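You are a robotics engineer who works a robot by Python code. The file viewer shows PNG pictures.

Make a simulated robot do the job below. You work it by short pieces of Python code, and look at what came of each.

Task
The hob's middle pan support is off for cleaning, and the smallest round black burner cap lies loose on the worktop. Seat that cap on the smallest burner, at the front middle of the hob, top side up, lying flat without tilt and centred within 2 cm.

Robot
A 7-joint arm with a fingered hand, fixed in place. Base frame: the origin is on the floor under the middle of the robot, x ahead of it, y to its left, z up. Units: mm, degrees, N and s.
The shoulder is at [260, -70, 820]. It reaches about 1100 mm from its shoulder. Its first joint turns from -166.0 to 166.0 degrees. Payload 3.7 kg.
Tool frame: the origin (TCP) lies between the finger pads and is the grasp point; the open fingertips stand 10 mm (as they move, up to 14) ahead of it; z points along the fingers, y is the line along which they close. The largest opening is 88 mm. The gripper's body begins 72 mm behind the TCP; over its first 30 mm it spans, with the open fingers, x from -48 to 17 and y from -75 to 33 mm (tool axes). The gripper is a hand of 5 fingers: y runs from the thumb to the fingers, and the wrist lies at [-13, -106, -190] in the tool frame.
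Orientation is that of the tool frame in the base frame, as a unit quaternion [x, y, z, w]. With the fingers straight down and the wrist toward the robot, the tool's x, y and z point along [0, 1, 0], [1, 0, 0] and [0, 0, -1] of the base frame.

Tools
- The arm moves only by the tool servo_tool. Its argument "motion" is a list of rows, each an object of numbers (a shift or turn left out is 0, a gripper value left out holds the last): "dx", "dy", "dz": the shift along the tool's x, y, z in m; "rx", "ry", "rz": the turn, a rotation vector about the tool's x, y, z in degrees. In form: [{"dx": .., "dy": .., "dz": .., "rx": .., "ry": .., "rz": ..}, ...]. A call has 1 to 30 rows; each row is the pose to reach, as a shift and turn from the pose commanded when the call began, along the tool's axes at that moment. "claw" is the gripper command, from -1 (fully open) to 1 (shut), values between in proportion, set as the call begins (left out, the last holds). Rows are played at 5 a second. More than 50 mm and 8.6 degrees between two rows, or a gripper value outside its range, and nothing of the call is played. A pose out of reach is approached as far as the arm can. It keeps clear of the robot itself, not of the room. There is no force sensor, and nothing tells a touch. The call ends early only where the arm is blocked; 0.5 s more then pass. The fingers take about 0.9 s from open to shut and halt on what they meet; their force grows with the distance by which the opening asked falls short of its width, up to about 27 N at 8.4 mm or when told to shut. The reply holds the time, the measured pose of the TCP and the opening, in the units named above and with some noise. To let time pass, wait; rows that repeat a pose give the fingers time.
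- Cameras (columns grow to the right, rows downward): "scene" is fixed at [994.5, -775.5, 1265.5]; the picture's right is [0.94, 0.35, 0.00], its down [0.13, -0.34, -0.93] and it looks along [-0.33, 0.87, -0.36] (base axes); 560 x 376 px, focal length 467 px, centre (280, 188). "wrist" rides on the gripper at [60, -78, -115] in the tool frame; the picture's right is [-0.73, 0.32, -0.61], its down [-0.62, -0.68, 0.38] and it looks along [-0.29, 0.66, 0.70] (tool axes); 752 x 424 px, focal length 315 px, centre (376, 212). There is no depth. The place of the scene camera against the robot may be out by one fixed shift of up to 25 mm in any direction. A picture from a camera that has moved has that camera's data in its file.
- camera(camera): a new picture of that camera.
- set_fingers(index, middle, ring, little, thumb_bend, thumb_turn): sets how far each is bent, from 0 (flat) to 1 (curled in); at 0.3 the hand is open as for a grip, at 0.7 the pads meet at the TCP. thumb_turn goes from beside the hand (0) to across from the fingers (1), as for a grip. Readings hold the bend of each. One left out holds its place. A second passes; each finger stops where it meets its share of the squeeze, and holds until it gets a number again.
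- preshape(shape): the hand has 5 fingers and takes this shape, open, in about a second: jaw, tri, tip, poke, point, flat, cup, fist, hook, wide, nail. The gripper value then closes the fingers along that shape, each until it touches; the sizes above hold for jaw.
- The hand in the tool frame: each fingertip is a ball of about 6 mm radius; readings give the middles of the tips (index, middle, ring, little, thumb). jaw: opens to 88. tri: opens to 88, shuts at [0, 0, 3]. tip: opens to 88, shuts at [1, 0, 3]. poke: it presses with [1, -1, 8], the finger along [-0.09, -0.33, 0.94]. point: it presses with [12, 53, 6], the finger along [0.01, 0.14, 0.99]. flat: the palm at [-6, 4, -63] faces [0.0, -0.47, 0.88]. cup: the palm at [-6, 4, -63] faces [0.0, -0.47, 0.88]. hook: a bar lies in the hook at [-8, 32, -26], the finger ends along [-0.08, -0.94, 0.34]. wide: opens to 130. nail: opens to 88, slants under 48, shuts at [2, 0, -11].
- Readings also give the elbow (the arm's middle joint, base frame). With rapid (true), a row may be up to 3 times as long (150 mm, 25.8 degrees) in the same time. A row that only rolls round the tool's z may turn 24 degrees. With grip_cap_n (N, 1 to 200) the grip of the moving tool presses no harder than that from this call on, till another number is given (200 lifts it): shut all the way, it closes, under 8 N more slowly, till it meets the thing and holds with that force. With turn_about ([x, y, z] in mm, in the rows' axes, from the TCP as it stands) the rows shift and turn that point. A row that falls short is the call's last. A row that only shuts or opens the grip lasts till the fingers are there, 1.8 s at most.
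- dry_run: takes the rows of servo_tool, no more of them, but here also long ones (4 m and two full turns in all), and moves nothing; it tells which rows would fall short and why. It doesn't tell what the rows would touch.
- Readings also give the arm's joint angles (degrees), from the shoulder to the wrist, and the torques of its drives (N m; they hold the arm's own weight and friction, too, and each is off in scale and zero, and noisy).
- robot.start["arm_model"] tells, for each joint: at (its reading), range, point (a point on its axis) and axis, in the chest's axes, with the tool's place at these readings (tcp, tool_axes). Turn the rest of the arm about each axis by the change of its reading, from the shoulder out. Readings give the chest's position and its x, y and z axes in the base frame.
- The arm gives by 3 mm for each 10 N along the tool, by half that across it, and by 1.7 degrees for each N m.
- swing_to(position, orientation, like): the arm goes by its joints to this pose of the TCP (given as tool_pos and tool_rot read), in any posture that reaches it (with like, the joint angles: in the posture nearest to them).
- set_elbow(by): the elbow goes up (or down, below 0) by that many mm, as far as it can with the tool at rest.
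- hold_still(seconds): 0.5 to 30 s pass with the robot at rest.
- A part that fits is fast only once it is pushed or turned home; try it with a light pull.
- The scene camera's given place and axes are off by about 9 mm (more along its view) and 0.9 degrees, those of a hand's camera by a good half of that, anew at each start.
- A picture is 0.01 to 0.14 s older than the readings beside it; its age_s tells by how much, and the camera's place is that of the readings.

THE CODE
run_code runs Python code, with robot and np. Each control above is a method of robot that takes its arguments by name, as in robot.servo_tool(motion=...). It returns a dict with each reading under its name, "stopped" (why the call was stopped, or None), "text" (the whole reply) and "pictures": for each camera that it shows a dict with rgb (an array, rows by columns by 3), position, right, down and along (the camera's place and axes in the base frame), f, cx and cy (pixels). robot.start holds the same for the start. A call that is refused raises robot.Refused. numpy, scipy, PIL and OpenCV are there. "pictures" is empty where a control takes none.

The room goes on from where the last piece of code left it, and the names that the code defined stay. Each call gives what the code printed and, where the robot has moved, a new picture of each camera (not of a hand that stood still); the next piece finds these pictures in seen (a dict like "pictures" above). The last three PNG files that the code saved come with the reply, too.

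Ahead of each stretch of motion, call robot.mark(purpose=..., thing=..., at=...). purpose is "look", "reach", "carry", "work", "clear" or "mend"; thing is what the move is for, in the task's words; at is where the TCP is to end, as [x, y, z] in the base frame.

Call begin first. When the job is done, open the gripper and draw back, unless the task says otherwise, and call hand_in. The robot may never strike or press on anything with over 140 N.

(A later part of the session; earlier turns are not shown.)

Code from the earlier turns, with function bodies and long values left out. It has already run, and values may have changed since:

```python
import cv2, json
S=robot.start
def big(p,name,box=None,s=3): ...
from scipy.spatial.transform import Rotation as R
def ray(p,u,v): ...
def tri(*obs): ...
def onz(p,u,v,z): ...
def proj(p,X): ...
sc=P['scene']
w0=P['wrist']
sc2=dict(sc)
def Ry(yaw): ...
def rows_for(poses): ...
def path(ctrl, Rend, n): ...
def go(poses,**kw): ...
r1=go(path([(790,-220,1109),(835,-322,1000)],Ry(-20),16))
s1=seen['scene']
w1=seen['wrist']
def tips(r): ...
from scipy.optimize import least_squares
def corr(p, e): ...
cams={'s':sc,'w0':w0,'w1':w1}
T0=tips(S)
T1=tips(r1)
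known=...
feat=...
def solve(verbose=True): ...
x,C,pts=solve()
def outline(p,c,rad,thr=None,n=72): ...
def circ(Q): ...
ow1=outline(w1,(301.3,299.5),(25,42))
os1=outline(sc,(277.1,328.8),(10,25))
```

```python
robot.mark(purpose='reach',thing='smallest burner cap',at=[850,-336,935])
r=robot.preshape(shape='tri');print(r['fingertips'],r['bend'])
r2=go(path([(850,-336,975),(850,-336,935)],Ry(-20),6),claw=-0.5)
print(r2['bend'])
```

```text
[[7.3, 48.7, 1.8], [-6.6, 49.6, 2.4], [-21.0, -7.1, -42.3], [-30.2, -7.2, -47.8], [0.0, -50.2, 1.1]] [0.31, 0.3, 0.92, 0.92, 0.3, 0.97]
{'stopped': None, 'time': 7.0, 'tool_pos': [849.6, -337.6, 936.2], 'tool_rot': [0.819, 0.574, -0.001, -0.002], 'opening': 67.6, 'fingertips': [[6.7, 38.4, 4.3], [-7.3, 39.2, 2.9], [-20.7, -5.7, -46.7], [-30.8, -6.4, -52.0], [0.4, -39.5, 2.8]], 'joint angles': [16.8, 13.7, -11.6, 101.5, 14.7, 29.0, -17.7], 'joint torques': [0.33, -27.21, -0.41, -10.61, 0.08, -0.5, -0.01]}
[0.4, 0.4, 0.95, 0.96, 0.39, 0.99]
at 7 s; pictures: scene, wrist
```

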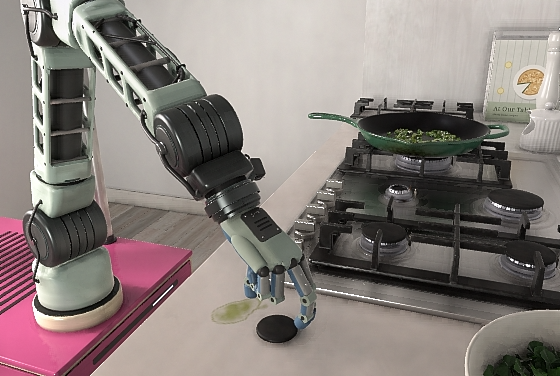

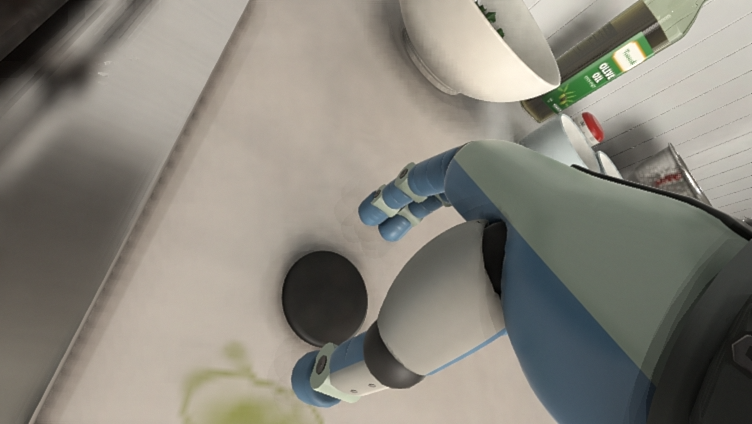

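```python
s2=seen['scene'];w2=seen['wrist'];cams['w2']=w2
print({a:b for a,b in w2.items() if a!='rgb'})
x,C,pts=solve(False)
T2=tips(r2)
for X in T2: print(X.round(1),proj(C['s'],X).round(1),proj(C['w2'],X).round(1))
for n in('cap','drop'):print(n,proj(C['w2'],pts[n]))
big(w2,'a.png',(170,170,450,424),5)
big(s2,'b.png',(230,260,330,360),10)
big(w1,'c.png',(170,270,350,424),6)
```

```text
{'position': array([ 796.4, -252.6, 1050.2]), 'right': array([ 0.0556, -0.7945,  0.6047]), 'down': array([-0.8534, -0.3522, -0.3843]), 'along': array([ 0.5183, -0.4946, -0.6977]), 'f': 315.0, 'cx': 376.0, 'cy': 212.0, 'age_s': 0.021}
scene [17.59 11.24  8.99  0.48  0.47  0.65] wrist [ 5.98 -2.22 10.1   0.1   0.06  0.1 ] [1.2 1.2 3.4 0.3 0.3 0.3] cost 9.839439492981423
burner [936.8 119.1 928.9] [3.  2.4 2.4] [[0.1, -0.1], [-0.1, 0.2]]
ign [968.  128.8 925.2] [3.3 2.5 2.6] [[0.1, -0.2], [-0.1, 0.3]]
tc [956.1 145.1 926.7] [3.3 2.5 2.7] [[-0.2, 0.3], [0.2, -0.5]]
rear [1144.9  123.2  929.4] [4.7 3.2 3.3] [[-0.0, 0.1], [0.1, -0.1]]
knob [809.1 116.8 926.9] [2.2 2.  2.2] [[0.2, -0.2], [-0.1, 0.3]]
cap [ 848.7 -337.5  902.5] [1.1 1.4 2.2] [[-0.4, 0.0], [-0.1, -0.4]]
drop [ 818.5 -299.9  902.3] [1.2 1.6 2.4] [[-0.0, 0.0], [-0.0, -0.0]]
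corner [ 778.6 -248.4  908.6] [1.8 2.5 2.8] [[0.1, 0.0], [0.0, 0.0]]
[ 888.  -344.4  931.7] [307.3 318.2] [376.5 216.2]
[ 883.9 -357.8  933.1] [300.3 323.5] [397.5 230.4]
[ 837.4 -355.2  982.9] [260.7 275.4] [483.3 297.1]
[ 833.3 -364.5  988.2] [253.8 274.7] [514.9 311.8]
[ 812.6 -323.7  933.6] [252.3 294.4] [323.6 372.7]
cap [327.42514507 298.82916307]
drop [236.43714557 353.10850723]
at 7 s; pictures: a.png, b.png, c.png
```

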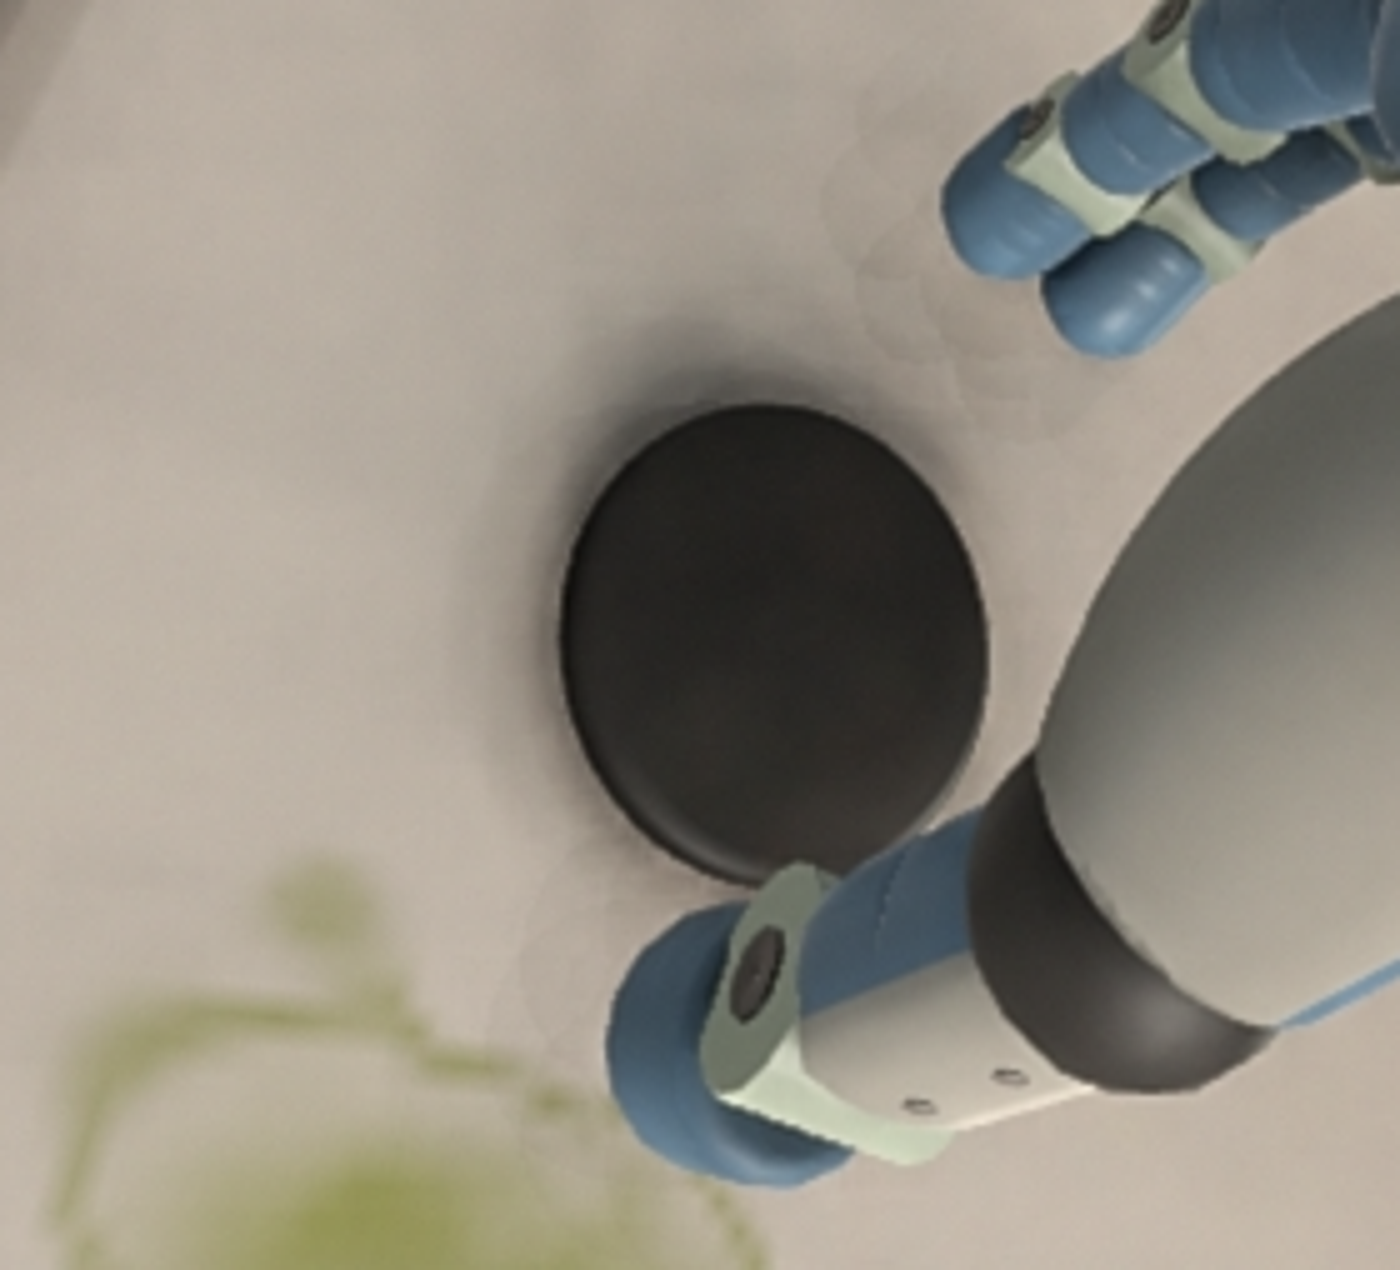

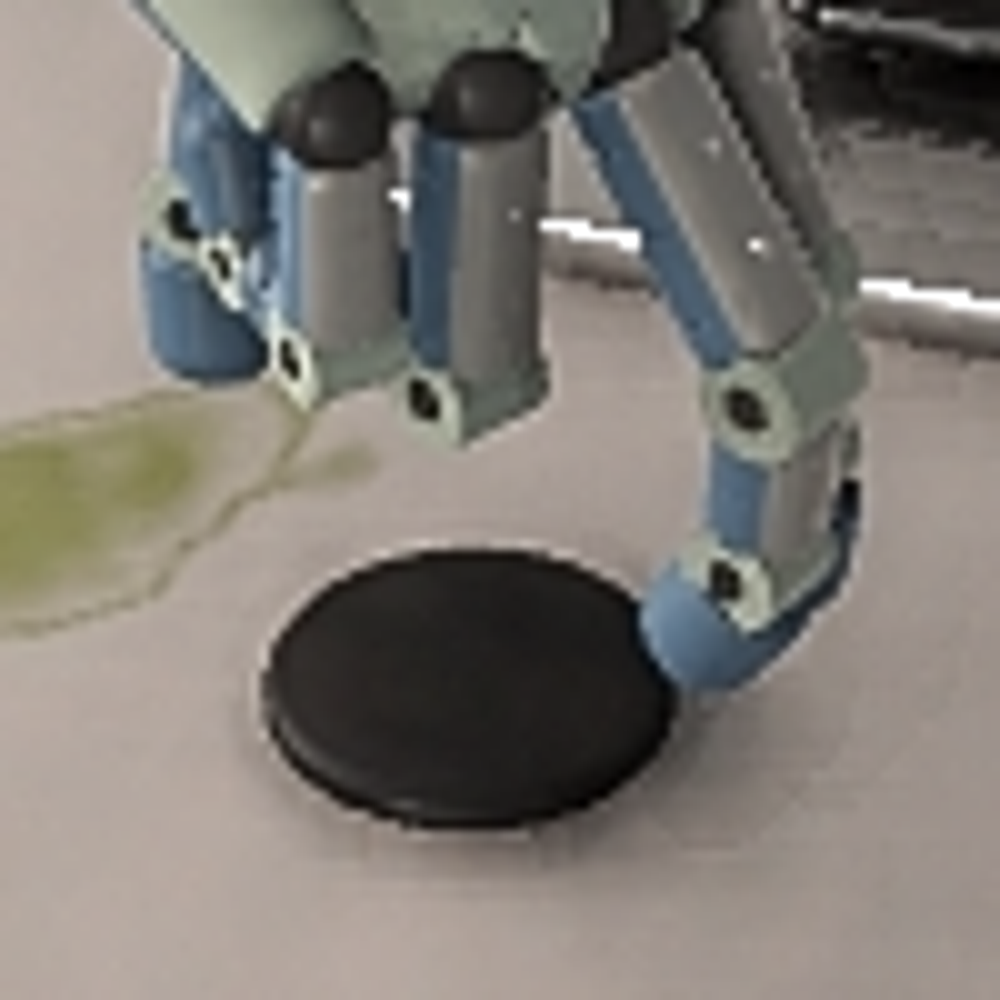

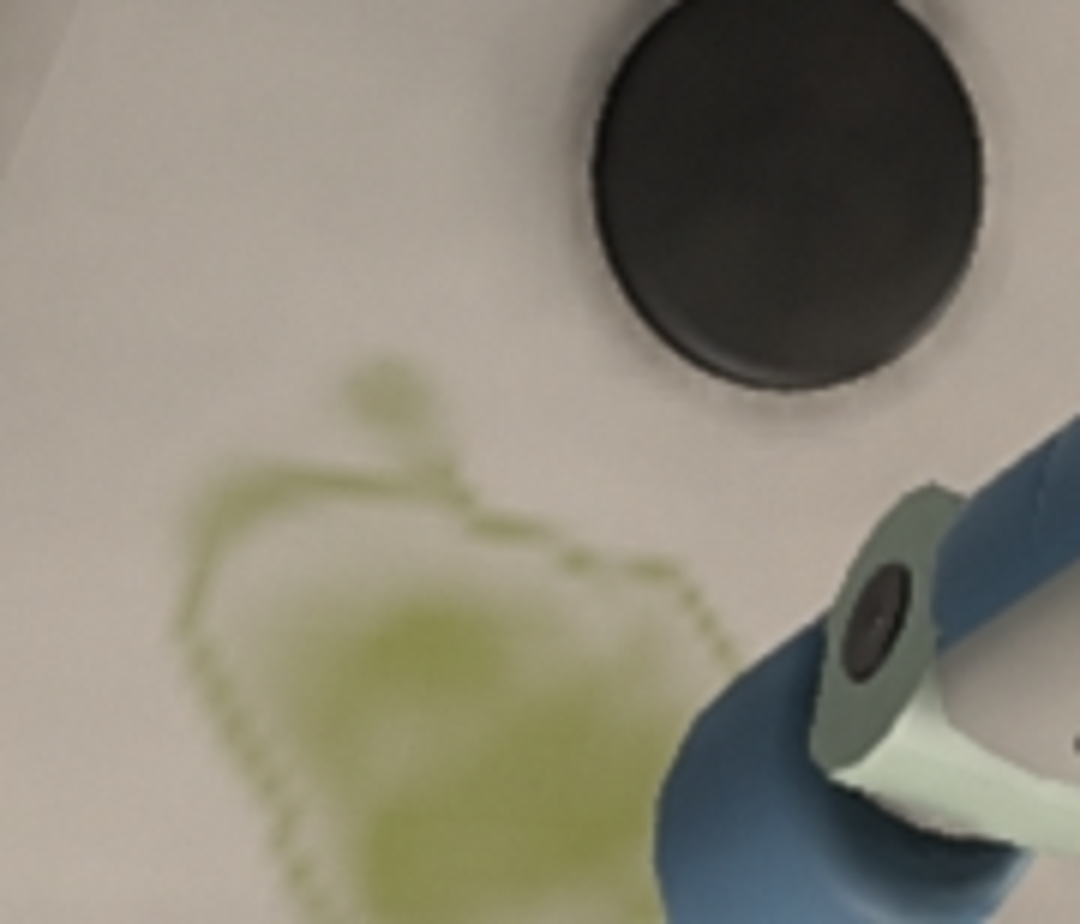

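```python
known=[k for k in known if not(k[0]=='w1' and k[3]==8)]
known+=[('s',T2[1],(300,323),1),('s',T2[4],(251,292.8),1),('w2',T2[0],(371.6,212.4),2),('w2',T2[1],(391.6,228),2),('w2',T2[4],(316,380),4)]
feat['drop']=[('s',(264.6,306.3)),('w1',(234.7,336)),('w2',(234.6,351.2))]
feat['dot']=[('w1',(266.2,363.3)),('w2',(279.8,390.2))]
feat['scr']=[('w1',(145,145)),('w2',(104,73.5))]
del feat['scr']
ow2=outline(w2,(325,299),(35,56));ow2=ow2[~((ow2[:,1]>325)&(ow2[:,0]>315))]
for it in range(2):
    x,C,pts=solve(it==1)
    for z in (896,899,902,905,908):
        print(z,[circ(np.array([onz(C[c],u,v,z) for u,v in o]))[0].tolist() for c,o in(('w1',ow1),('w2',ow2),('s',os1))])
    z=pts['cap'][2]
    feat['cap']=[(c,tuple(proj(C[c],[*circ(np.array([onz(C[c],u,v,z) for u,v in o]))[0][:2],z]))) for c,o in(('w1',ow1),('w2',ow2),('s',os1))]
```

```text
scene [17.23 10.69  6.94  0.43  0.52  0.54] wrist [ 7.85 -0.61 13.47  0.46 -0.16  0.19] [1.  1.2 2.9 0.4 0.3 0.3] cost 17.438279306656963
burner [937.9 119.5 929. ] [2.1 2.5 2. ] [[0.1, -0.1], [-0.1, 0.2]]
ign [969.1 129.2 925.3] [2.3 2.6 2.1] [[0.1, -0.2], [-0.1, 0.3]]
tc [957.2 145.4 926.9] [2.4 2.6 2.2] [[-0.3, 0.3], [0.2, -0.6]]
rear [1146.5  124.3  929.6] [3.2 3.5 2.7] [[-0.1, 0.1], [0.2, -0.3]]
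knob [810.1 116.7 927. ] [1.8 1.9 1.7] [[0.3, -0.2], [-0.1, 0.4]]
cap [ 849.7 -339.   903.1] [1.  1.1 1.4] [[-0.4, 0.0], [-0.1, -0.4]]
drop [ 819.9 -301.5  903. ] [1.  1.3 1.6] [[0.2, 0.0], [-0.4, -0.5], [0.3, 0.4]]
corner [ 780.2 -251.2  910. ] [1.5 2.1 2. ] [[-0.0, -0.0], [-0.0, -0.0]]
dot [ 808.3 -328.1  890.8] [1.4 3.9 8.9] [[-0.3, 0.2], [0.2, -0.1]]
896 [[852.8, -343.64, 25.51], [852.75, -343.39, 25.72], [846.68, -329.33, 26.4]]
899 [[851.91, -342.36, 25.16], [851.78, -341.82, 25.2], [848.05, -333.0, 26.18]]
902 [[851.02, -341.07, 24.8], [850.81, -340.26, 24.69], [849.42, -336.68, 25.96]]
905 [[850.13, -339.79, 24.45], [849.84, -338.69, 24.17], [850.79, -340.36, 25.74]]
908 [[849.24, -338.5, 24.09], [848.87, -337.13, 23.66], [852.16, -344.04, 25.51]]
scene [17.69 10.37  6.5   0.4   0.48  0.59] wrist [ 8.03 -0.97 12.14  0.36 -0.22  0.25] [1.  1.1 2.9 0.3 0.3 0.3] cost 17.691335317322388
s [ 0.6 -0.3];s [0.  0.2];s [-1.3 -0.2];s [0.5 0.1];s [0.7 0.3];s [-0.7 -0.3];s [-0.8 -1.5];w1 [-1.  -0.1];w1 [-1.7 -1.4];w1 [-2.2  0. ];s [-0.2 -0.1];s [1.1 1.1];w2 [2.5 2.9];w2 [3.9 1.6];w2 [ 2.8 -6.2];
burner [937.8 119.5 928.7] [2.1 2.4 1.9] [[0.1, -0.1], [-0.1, 0.1]]
ign [969.  129.2 924.9] [2.3 2.6 2.1] [[0.1, -0.2], [-0.1, 0.3]]
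tc [957.2 145.4 926.5] [2.3 2.6 2.1] [[-0.2, 0.3], [0.2, -0.5]]
rear [1146.5  124.1  929.2] [3.1 3.5 2.6] [[-0.1, 0.1], [0.2, -0.3]]
knob [809.9 116.8 926.7] [1.8 1.9 1.7] [[0.3, -0.2], [-0.1, 0.4]]
cap [ 850.  -339.3  903.8] [0.8 1.  1.3] [[-0.7, -0.1], [0.4, -0.1], [-0.3, 0.1]]
drop [ 819.5 -301.1  902.5] [1.  1.3 1.6] [[0.1, 0.0], [-0.2, -0.6], [0.2, 0.4]]
corner [ 779.5 -250.3  909.2] [1.5 2.2 2. ] [[-0.1, -0.0], [-0.0, -0.0]]
dot [ 807.6 -327.5  891.3] [1.4 3.8 8.5] [[-0.2, 0.1], [0.1, -0.1]]
896 [[852.3, -343.19, 25.61], [852.39, -343.11, 25.87], [846.64, -329.52, 26.41]]
899 [[851.41, -341.9, 25.26], [851.43, -341.55, 25.35], [848.02, -333.19, 26.18]]
902 [[850.53, -340.62, 24.9], [850.47, -339.99, 24.84], [849.39, -336.86, 25.96]]
905 [[849.65, -339.34, 24.55], [849.51, -338.43, 24.33], [850.76, -340.53, 25.74]]
908 [[848.77, -338.06, 24.19], [848.55, -336.87, 23.81], [852.14, -344.21, 25.52]]
at 7 s; pictures: none, as the robot has not moved
```

```python
def sil_res(p,o,c,Rr,t,rf):
    # distance of each outline ray from a disc (centre of its underside c, radius Rr, thickness t, top fillet rf), by the support function
    out=[]
    O=np.array(p['position']);D=np.array([ray(p,u,v)[1] for u,v in o])
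    mid=np.array(c)+[0,0,t/2]
    s0=((mid-O)@D.T)
    ss=s0[:,None]+np.linspace(-25,25,201)[None]
    X=O+D[:,None,:]*ss[...,None]-c
    rr=np.hypot(X[...,0],X[...,1]);zz=X[...,2]-t/2
    r_=np.where(zz>0,rf,0.5)
    qx=rr-(Rr-r_);qz=np.abs(zz)-(t/2-r_)
    sd=np.hypot(np.maximum(qx,0),np.maximum(qz,0))+np.minimum(np.maximum(qx,qz),0)-r_
    return sd.min(1)
def solve2(wsig=1,rf=1.5):
    names=[n for n in feat if n!='cap']
    X0=[tri(*[(cams[c],*uv) for c,uv in feat[n]])[0] for n in names]
    def cc(x): return {k:corr(p,x[:6] if k=='s' else x[6:12]) for k,p in cams.items()}
    def res(x):
        C=cc(x);o=[x[:3]/15,x[3:6]/0.6,x[6:9]/3.5,x[9:12]/0.35]
        for c,X,uv,sg in known:o.append((proj(C[c],X)-uv)/(sg*(wsig if c!='s' else 1)))
        for i,n in enumerate(names):
            for c,uv in feat[n]:o.append((proj(C[c],x[17+3*i:20+3*i])-uv)/(0.6 if c=='s' else 0.8))
        for c,oo,sg in(('w1',ow1,.8),('w2',ow2,.7),('s',os1,1.5)):o.append(sil_res(C[c],oo,x[12:15],x[15],x[16],rf)/sg)
        return np.concatenate(o)
    s=least_squares(res,np.r_[x[:12],850,-339,900,24.5,4.5,np.ravel(X0)],loss='soft_l1',diff_step=1e-5)
    y=s.x;print(wsig,rf,'scene',y[:6].round(1),'wrist',y[6:12].round(1),'cap',y[12:17].round(1),'cost',round(s.cost,1))
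    print({n:y[17+3*i:20+3*i].round(1).tolist() for i,n in enumerate(names) if n in('burner','drop','corner','dot')})
    return y
for ws in(1,3,100):
    y=solve2(ws)
for X in T2[[0,1,4]]:print(proj(w2,X))
```

```text
1 1.5 scene [17.9 10.6  7.   0.4  0.5  0.6] wrist [ 7.7 -0.9 12.6  0.3 -0.1  0.2] cap [ 8.512e+02 -3.386e+02  9.032e+02  2.860e+01  1.000e-01] cost 17.0
{'burner': [937.7, 118.8, 929.1], 'drop': [819.6, -301.3, 902.7], 'corner': [779.7, -250.7, 909.6], 'dot': [807.9, -328.3, 889.8]}
3 1.5 scene [16.7  9.9  5.4  0.4  0.6  0.5] wrist [ 6.3 -2.9  5.1  0.1 -0.   0.5] cap [ 8.510e+02 -3.369e+02  9.025e+02  1.846e+02  1.000e-01] cost 11.6
{'burner': [938.4, 119.6, 929.3], 'drop': [817.8, -297.6, 899.7], 'corner': [776.9, -244.8, 905.4], 'dot': [805.0, -323.1, 893.6]}
100 1.5 scene [17.7 10.6  7.   0.4  0.5  0.5] wrist [ 0.1 -3.   0.7  0.2 -0.1  0.2] cap [ 8.476e+02 -3.333e+02  8.993e+02  2.980e+01  1.000e-01] cost 7.3
{'burner': [936.9, 126.5, 926.5], 'drop': [815.8, -291.6, 895.5], 'corner': [774.0, -238.0, 901.2], 'dot': [802.7, -316.2, 893.1]}
[387.46134487 211.48916467]
[407.08753014 224.91691032]
[342.97133301 353.30979294]
at 7 s; pictures: none, as the robot has not moved
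```

```python
robot.mark(purpose='reach',thing='smallest burner cap',at=[850.5,-337,910])
r3=go([((850.5,-337,z),Ry(-20)) for z in (930,922,916,912,910)])
s3=r3['pictures']['scene'] if 'scene' in r3['pictures'] else robot.camera(camera='scene')['pictures']['scene']
w3=r3['pictures']['wrist'] if 'wrist' in r3['pictures'] else robot.camera(camera='wrist')['pictures']['wrist']
big(w3,'a.png',(240,170,470,424),5)
big(s3,'b.png',(230,270,330,360),10)
```

```text
{'stopped': None, 'time': 8.4, 'tool_pos': [848.9, -336.0, 911.2], 'tool_rot': [0.819, 0.574, -0.001, -0.002], 'opening': 67.6, 'fingertips': [[6.7, 38.4, 4.3], [-7.3, 39.2, 2.9], [-20.7, -5.7, -46.7], [-30.8, -6.4, -52.0], [0.4, -39.5, 2.8]], 'joint angles': [17.5, 14.7, -10.7, 103.6, 16.1, 26.0, -19.2], 'joint torques': [0.06, -29.19, -0.33, -10.44, -0.01, -0.49, -0.02]}
at 8 s; pictures: scene, wrist, a.png, b.png
```

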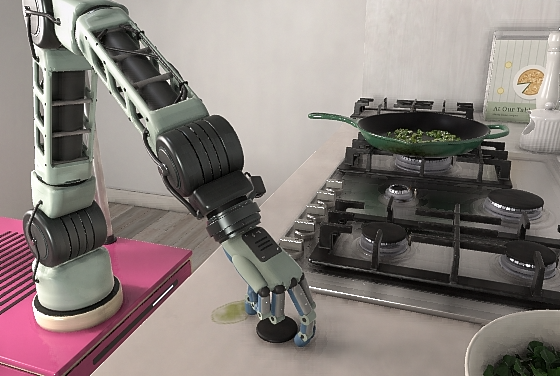

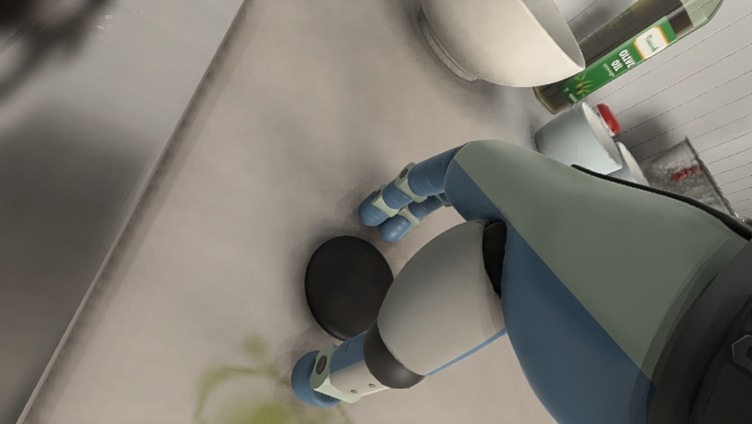

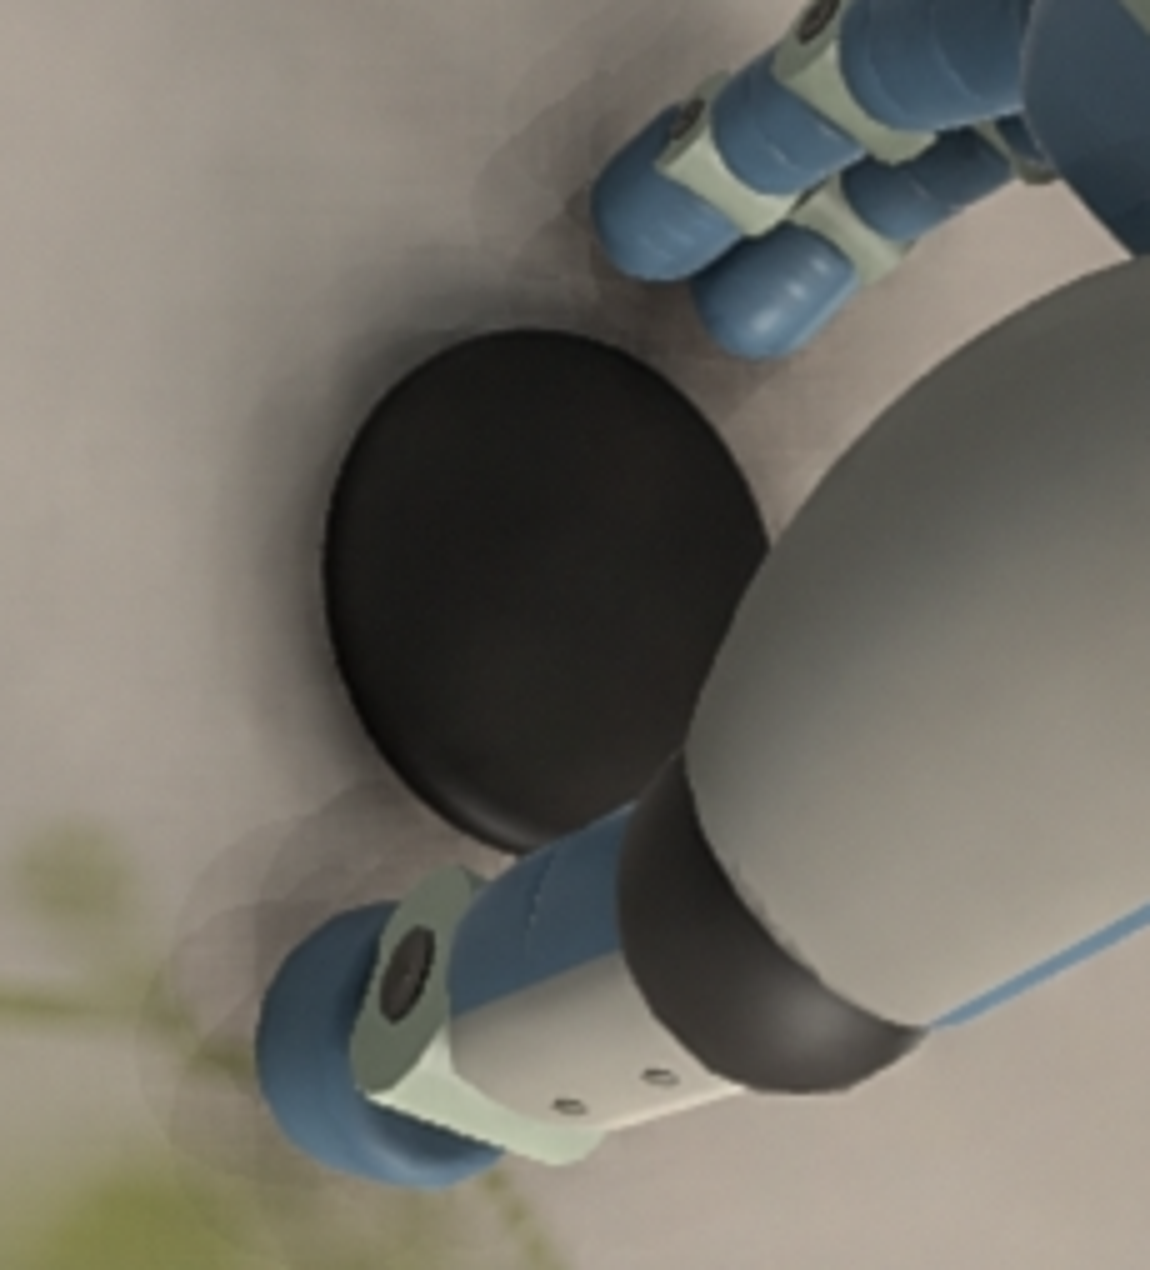

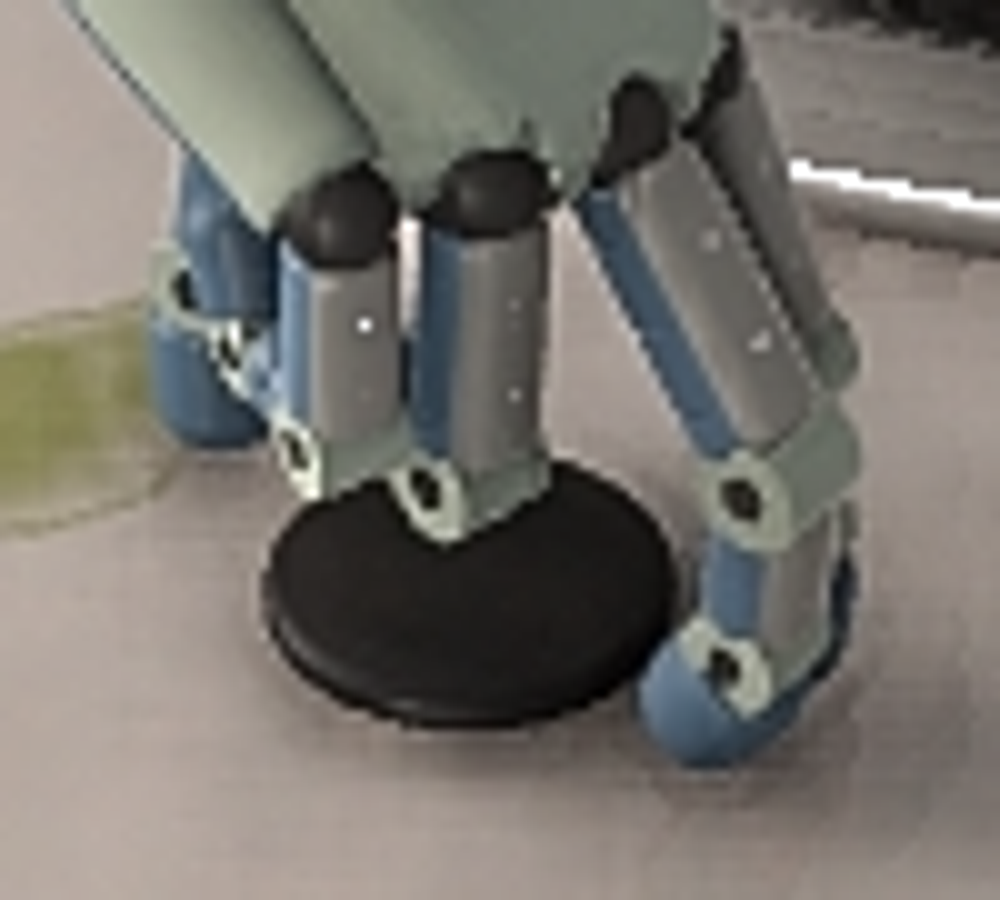

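```python
cams['w3']=w3;T3=tips(r3)
known+=[('s',T3[1],(300,340.5),1),('s',T3[4],(251.7,309.3),1)]
feat['drop'].append(('w3',(255,345)))
ow3=outline(w3,(350,289),(38,60));ow3=ow3[(ow3[:,0]<342)|(ow3[:,1]<272)]
def sil_res(p,o,c,Rr,t,rf):
    O=np.array(p['position']);D=np.array([ray(p,u,v)[1] for u,v in o])
    a=np.linspace(0,np.pi/2,8)
    prof=[(0,Rr)]+[(t-rf+rf*np.sin(k),Rr-rf+rf*np.cos(k)) for k in a]
    r=[]
    for h,rad in prof:
        X=O+D*((c[2]+h-O[2])/D[:,2])[:,None];r.append(np.hypot(X[:,0]-c[0],X[:,1]-c[1])-rad)
    return np.min(r,0)
def solve2(wsig=1,rf=2):
    names=[n for n in feat if n!='cap']
    X0=[tri(*[(cams[c],*uv) for c,uv in feat[n]])[0] for n in names]
    def cc(x): return {k:corr(p,x[:6] if k=='s' else x[6:12]) for k,p in cams.items()}
    def res(x):
        C=cc(x);o=[x[:3]/15,x[3:6]/0.6,x[6:9]/np.array([3.5,3.5,6]),x[9:12]/0.35]
        for c,X,uv,sg in known:o.append((proj(C[c],X)-uv)/(sg*(wsig if c!='s' else 1)))
        for i,n in enumerate(names):
            for c,uv in feat[n]:o.append((proj(C[c],x[17+3*i:20+3*i])-uv)/(0.6 if c=='s' else 0.8))
        for c,oo,sg in(('w1',ow1,1.5),('w2',ow2,1.2),('w3',ow3,1.2),('s',os1,2)):o.append(sil_res(C[c],oo,x[12:15],x[15],x[16],rf)/sg)
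        return np.concatenate(o)
    s=least_squares(res,np.r_[x[:12],850,-339,900,24.5,4.5,np.ravel(X0)],loss='soft_l1')
    y=s.x;print(wsig,rf,'scene',y[:6].round(1),'wrist',y[6:12].round(1),'cap',y[12:17].round(1).tolist(),'cost',round(s.cost,1))
    print({n:y[17+3*i:20+3*i].round(1).tolist() for i,n in enumerate(names) if n in('burner','drop','corner','dot')})
    Rt=R.from_quat(r3['tool_rot']).as_matrix();print(' in tool',(Rt.T@(y[12:15]-r3['tool_pos'])).round(1))
    return y
for ws in(100,3,1): y=solve2(ws)
print(T3.round(1))
```

```text
100 2 scene [16.5 11.4  7.7  0.5  0.6  0.4] wrist [1.2 0.2 8.3 0.7 0.  0.1] cap [848.8, -334.3, 898.7, 24.5, 3.9] cost 28.9
{'burner': [937.4, 125.3, 927.7], 'drop': [817.8, -295.7, 898.8], 'corner': [777.2, -244.2, 905.3], 'dot': [805.4, -319.9, 893.1]}
 in tool [ 1.6 -0.6 12.5]
3 2 scene [14.8 11.1  6.6  0.5  0.7  0.3] wrist [ 6.7 -0.9 10.4  0.6 -0.   0.3] cap [850.3, -338.6, 902.0, 24.3, 3.8] cost 31.3
{'burner': [938.9, 120.6, 930.2], 'drop': [819.7, -300.2, 902.0], 'corner': [779.4, -248.8, 908.2], 'dot': [807.4, -325.1, 894.2]}
 in tool [-2.   2.3  9.2]
1 2 scene [15.3 11.2  6.8  0.5  0.7  0.4] wrist [ 7.6 -0.6 11.8  0.6 -0.1  0.3] cap [850.4, -339.4, 902.4, 24.1, 3.9] cost 36.4
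{'burner': [938.6, 119.9, 929.9], 'drop': [819.9, -301.2, 902.7], 'corner': [779.8, -250.2, 909.0], 'dot': [807.8, -326.5, 893.6]}
 in tool [-2.7  2.6  8.8]
[[ 887.3 -342.8  906.7]
 [ 883.2 -356.2  908.1]
 [ 836.7 -353.6  957.9]
 [ 832.6 -362.9  963.2]
 [ 811.9 -322.1  908.6]]
at 8 s; pictures: none, as the robot has not moved
```

```python
robot.mark(purpose='reach',thing='smallest burner cap',at=[851.5,-338.5,907])
r4=go([((851.2,-338,908.5),Ry(-20)),((851.5,-338.5,907),Ry(-20))])
print(tips(r4).round(1))
def pic(r,c): return r['pictures'][c] if c in r['pictures'] else robot.camera(camera=c)['pictures'][c]
s4=pic(r4,'scene');w4=pic(r4,'wrist')
big(w4,'a.png',(240,170,470,424),5)
big(s4,'b.png',(230,270,330,360),10)
```

```text
{'stopped': None, 'time': 9.3, 'tool_pos': [851.8, -340.1, 910.1], 'tool_rot': [0.82, 0.573, 0.002, -0.001], 'opening': 67.0, 'fingertips': [[6.7, 38.4, 4.3], [-7.3, 38.0, 3.3], [-20.7, -5.7, -46.7], [-30.8, -6.4, -52.0], [0.4, -39.5, 2.8]], 'joint angles': [17.9, 15.0, -10.5, 103.6, 16.6, 25.5, -19.8], 'joint torques': [0.88, -26.24, -0.85, -9.79, -0.11, -0.24, 0.0]}
[[ 890.2 -347.   905.9]
 [ 885.  -360.   906.8]
 [ 839.2 -357.8  956.7]
 [ 835.1 -367.   962. ]
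 [ 814.9 -326.1  907.3]]
at 9 s; pictures: scene, wrist, a.png, b.png
```

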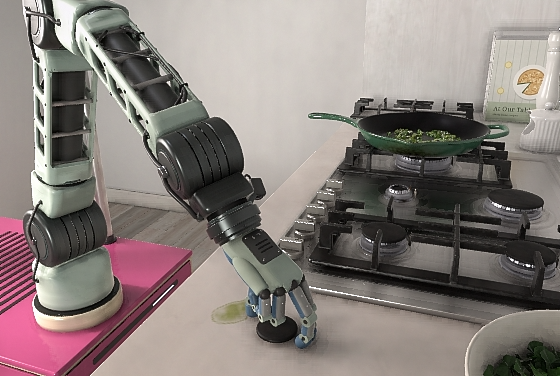

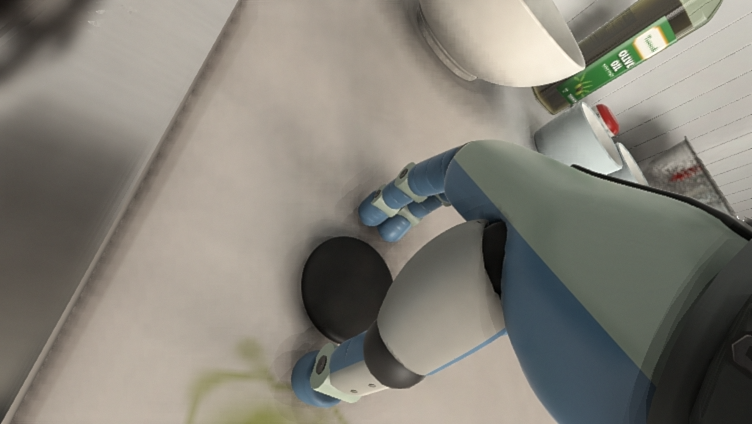

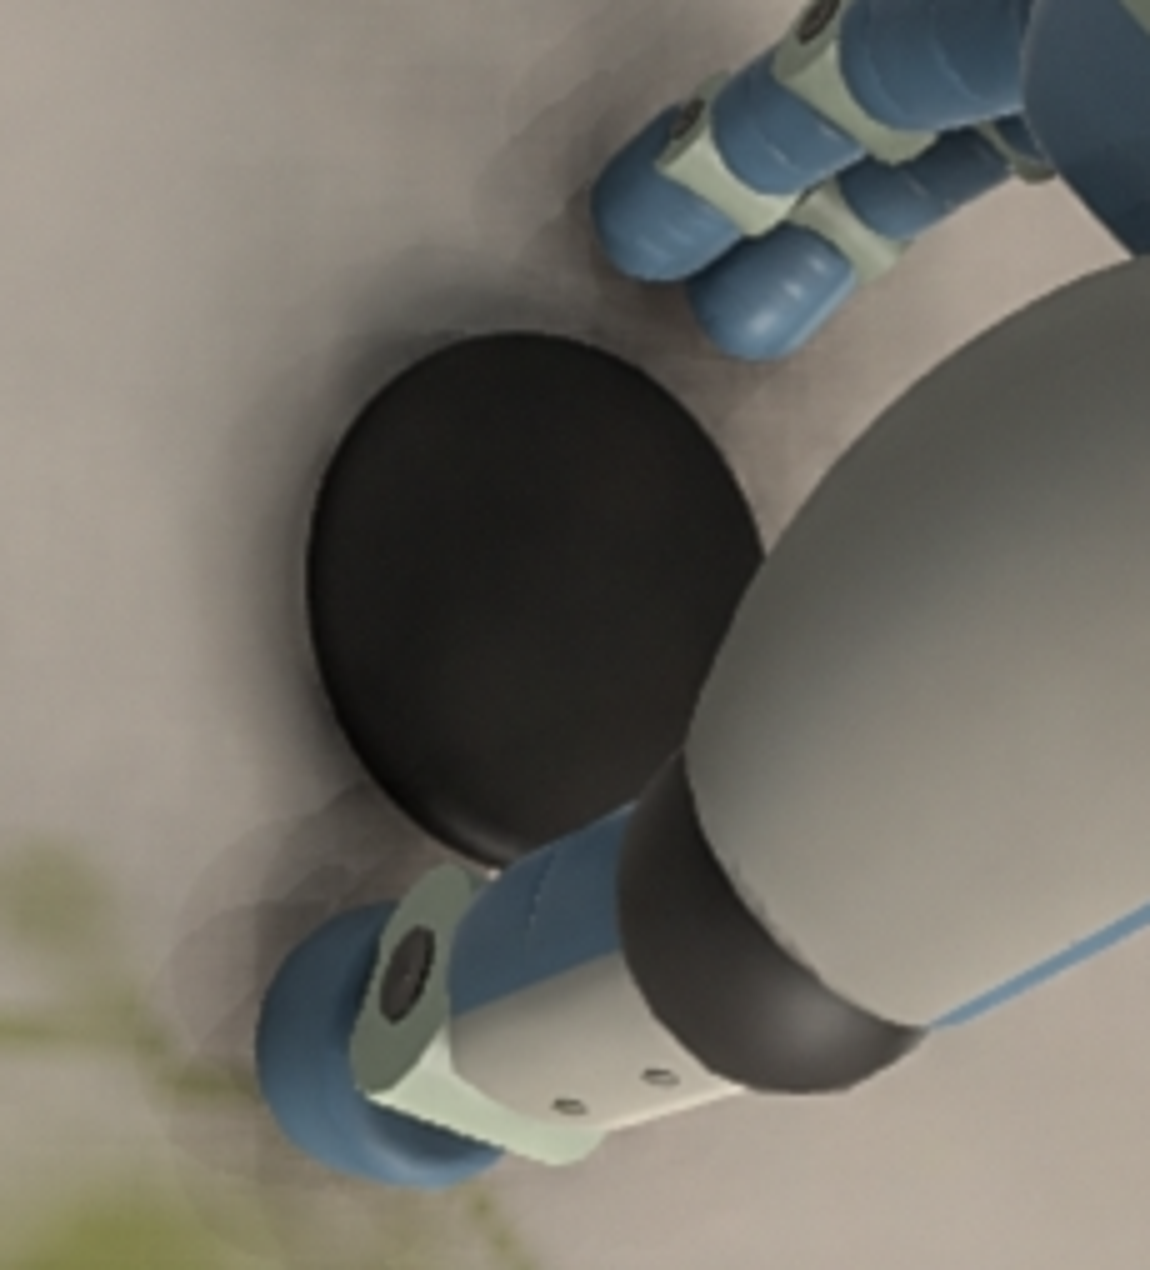

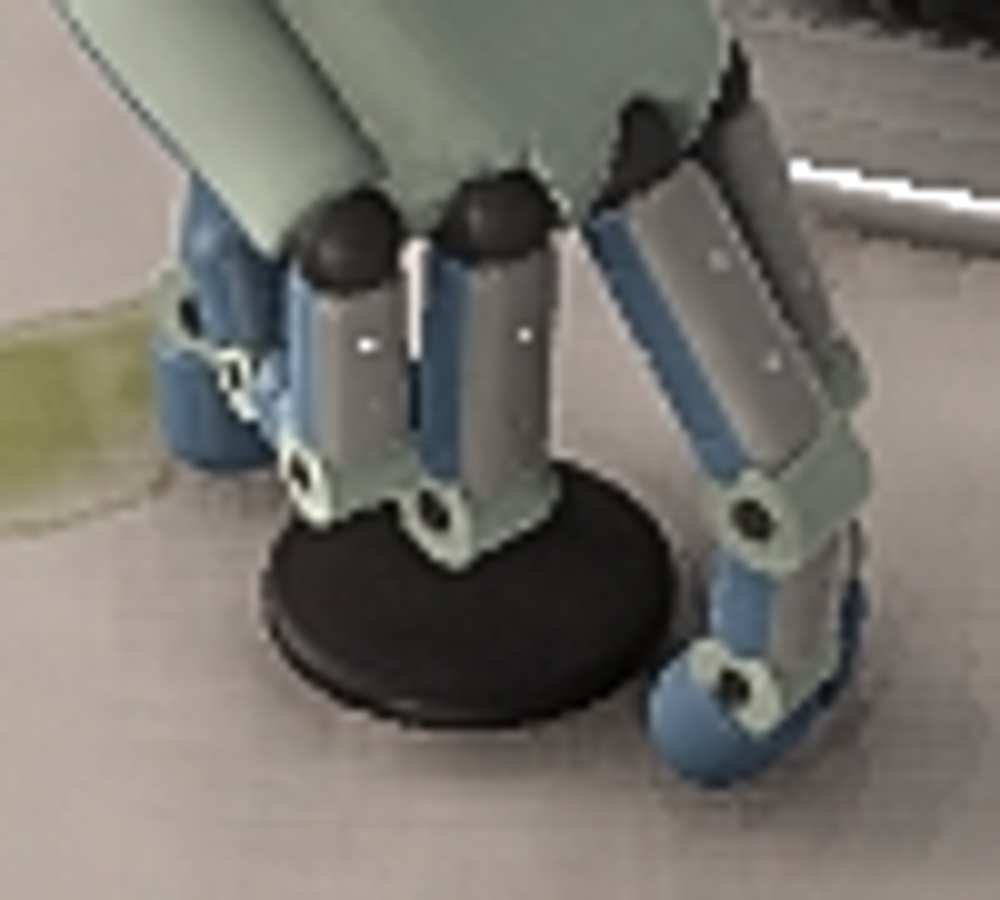

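```python
robot.mark(purpose='reach',thing='smallest burner cap',at=[851.5,-338.5,908])
r5=go([((851.3,-338.3,907.7),Ry(-20))]*4,claw=1,grip_cap_n=8)
print(tips(r5).round(1),r5['bend'])
s5=pic(r5,'scene');w5=pic(r5,'wrist')
big(w5,'a.png',(240,170,470,424),5)
big(s5,'b.png',(230,270,330,360),10)
```

```text
{'stopped': None, 'time': 11.0, 'tool_pos': [851.7, -339.9, 910.5], 'tool_rot': [0.82, 0.572, 0.001, 0.0], 'opening': 47.7, 'fingertips': [[7.1, 26.8, 4.2], [-6.2, 29.3, 3.2], [-20.7, -5.7, -46.7], [-30.8, -6.4, -52.0], [-0.9, -31.4, 2.8]], 'joint angles': [17.8, 15.0, -10.5, 103.6, 16.5, 25.6, -19.6], 'joint torques': [0.19, -26.21, -0.23, -8.34, -0.05, 0.01, -0.08]}
[[ 879.3 -342.5  906.3]
 [ 877.1 -355.8  907.3]
 [ 839.1 -357.4  957.2]
 [ 835.  -366.7  962.4]
 [ 821.9 -329.9  907.7]] [0.51, 0.49, 0.95, 0.96, 0.47, 1.0]
at 11 s; pictures: scene, wrist, a.png, b.png
```

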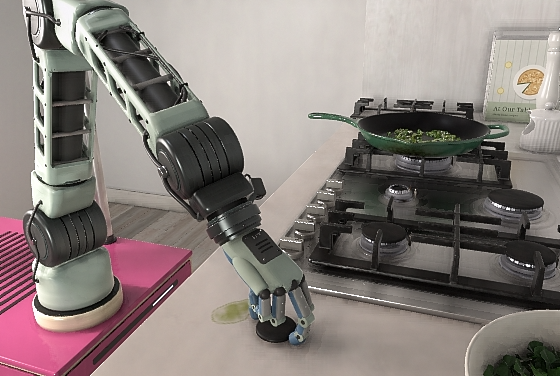

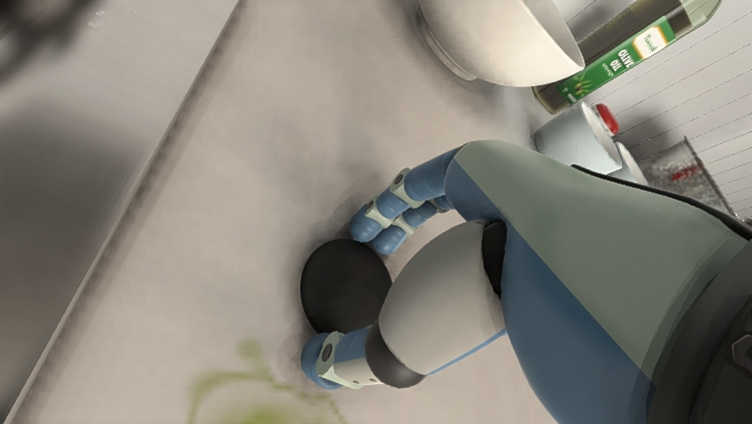

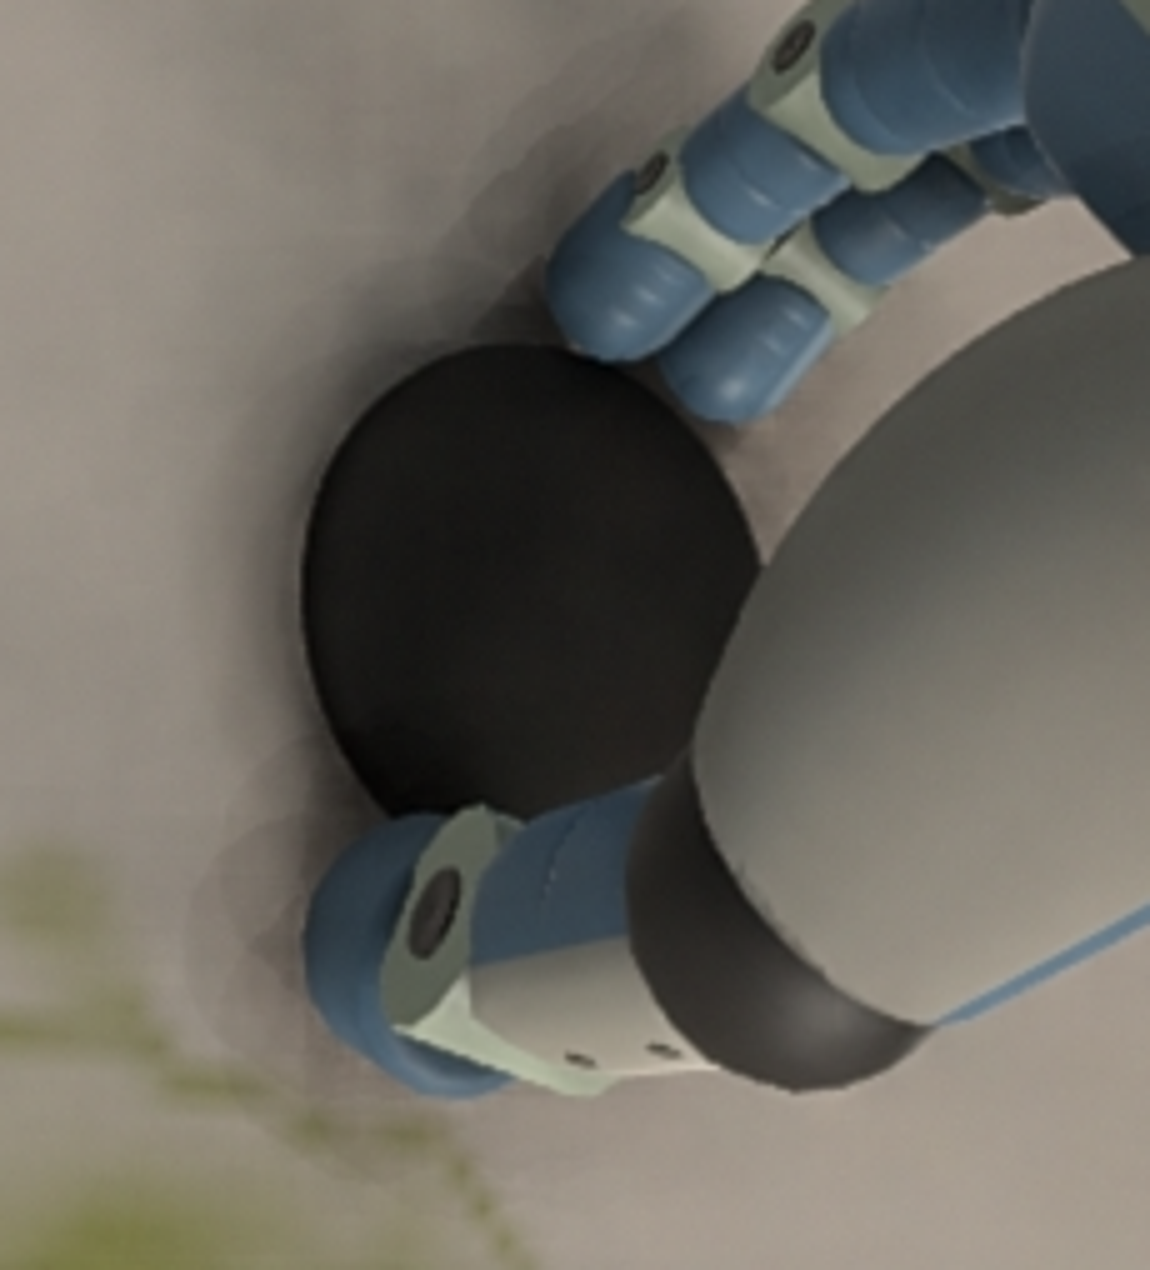

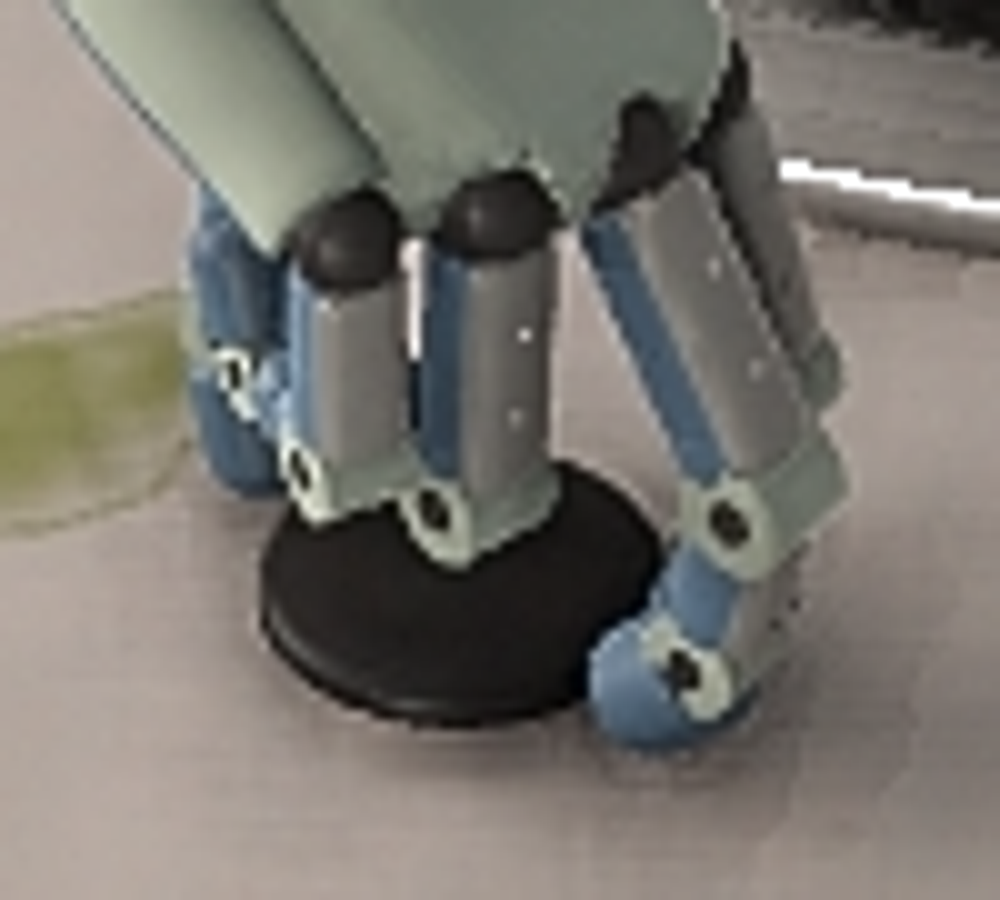

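```python
robot.mark(purpose='carry',thing='smallest burner cap',at=[851.3,-338.3,945])
r6=go([((851.3,-338.3,z),Ry(-20)) for z in (910,914,921,929,937,945)])
print(tips(r6).round(1),r6['bend'])
s6=pic(r6,'scene');w6=pic(r6,'wrist')
big(w6,'a.png',(240,170,470,424),5)
big(s6,'b.png',(230,260,330,350),10)
```

```text
{'stopped': None, 'time': 12.7, 'tool_pos': [849.9, -339.9, 944.7], 'tool_rot': [0.819, 0.574, 0.0, -0.001], 'opening': 36.5, 'fingertips': [[7.8, 23.4, 2.6], [-7.0, 24.1, 3.0], [-21.8, -3.8, -54.7], [-31.3, -5.0, -59.2], [0.1, -26.7, 3.0]], 'joint angles': [16.8, 13.5, -11.7, 100.5, 14.3, 30.3, -17.3], 'joint torques': [-0.24, -28.14, -0.68, -11.17, -0.08, -0.43, 0.1]}
[[ 874.6 -340.5  942.1]
 [ 870.2 -354.7  941.7]
 [ 839.  -359.2  999.4]
 [ 834.6 -367.7 1003.9]
 [ 824.8 -330.7  941.7]] [0.55, 0.54, 1.0, 1.0, 0.52, 1.0]
at 13 s; pictures: scene, wrist, a.png, b.png
```

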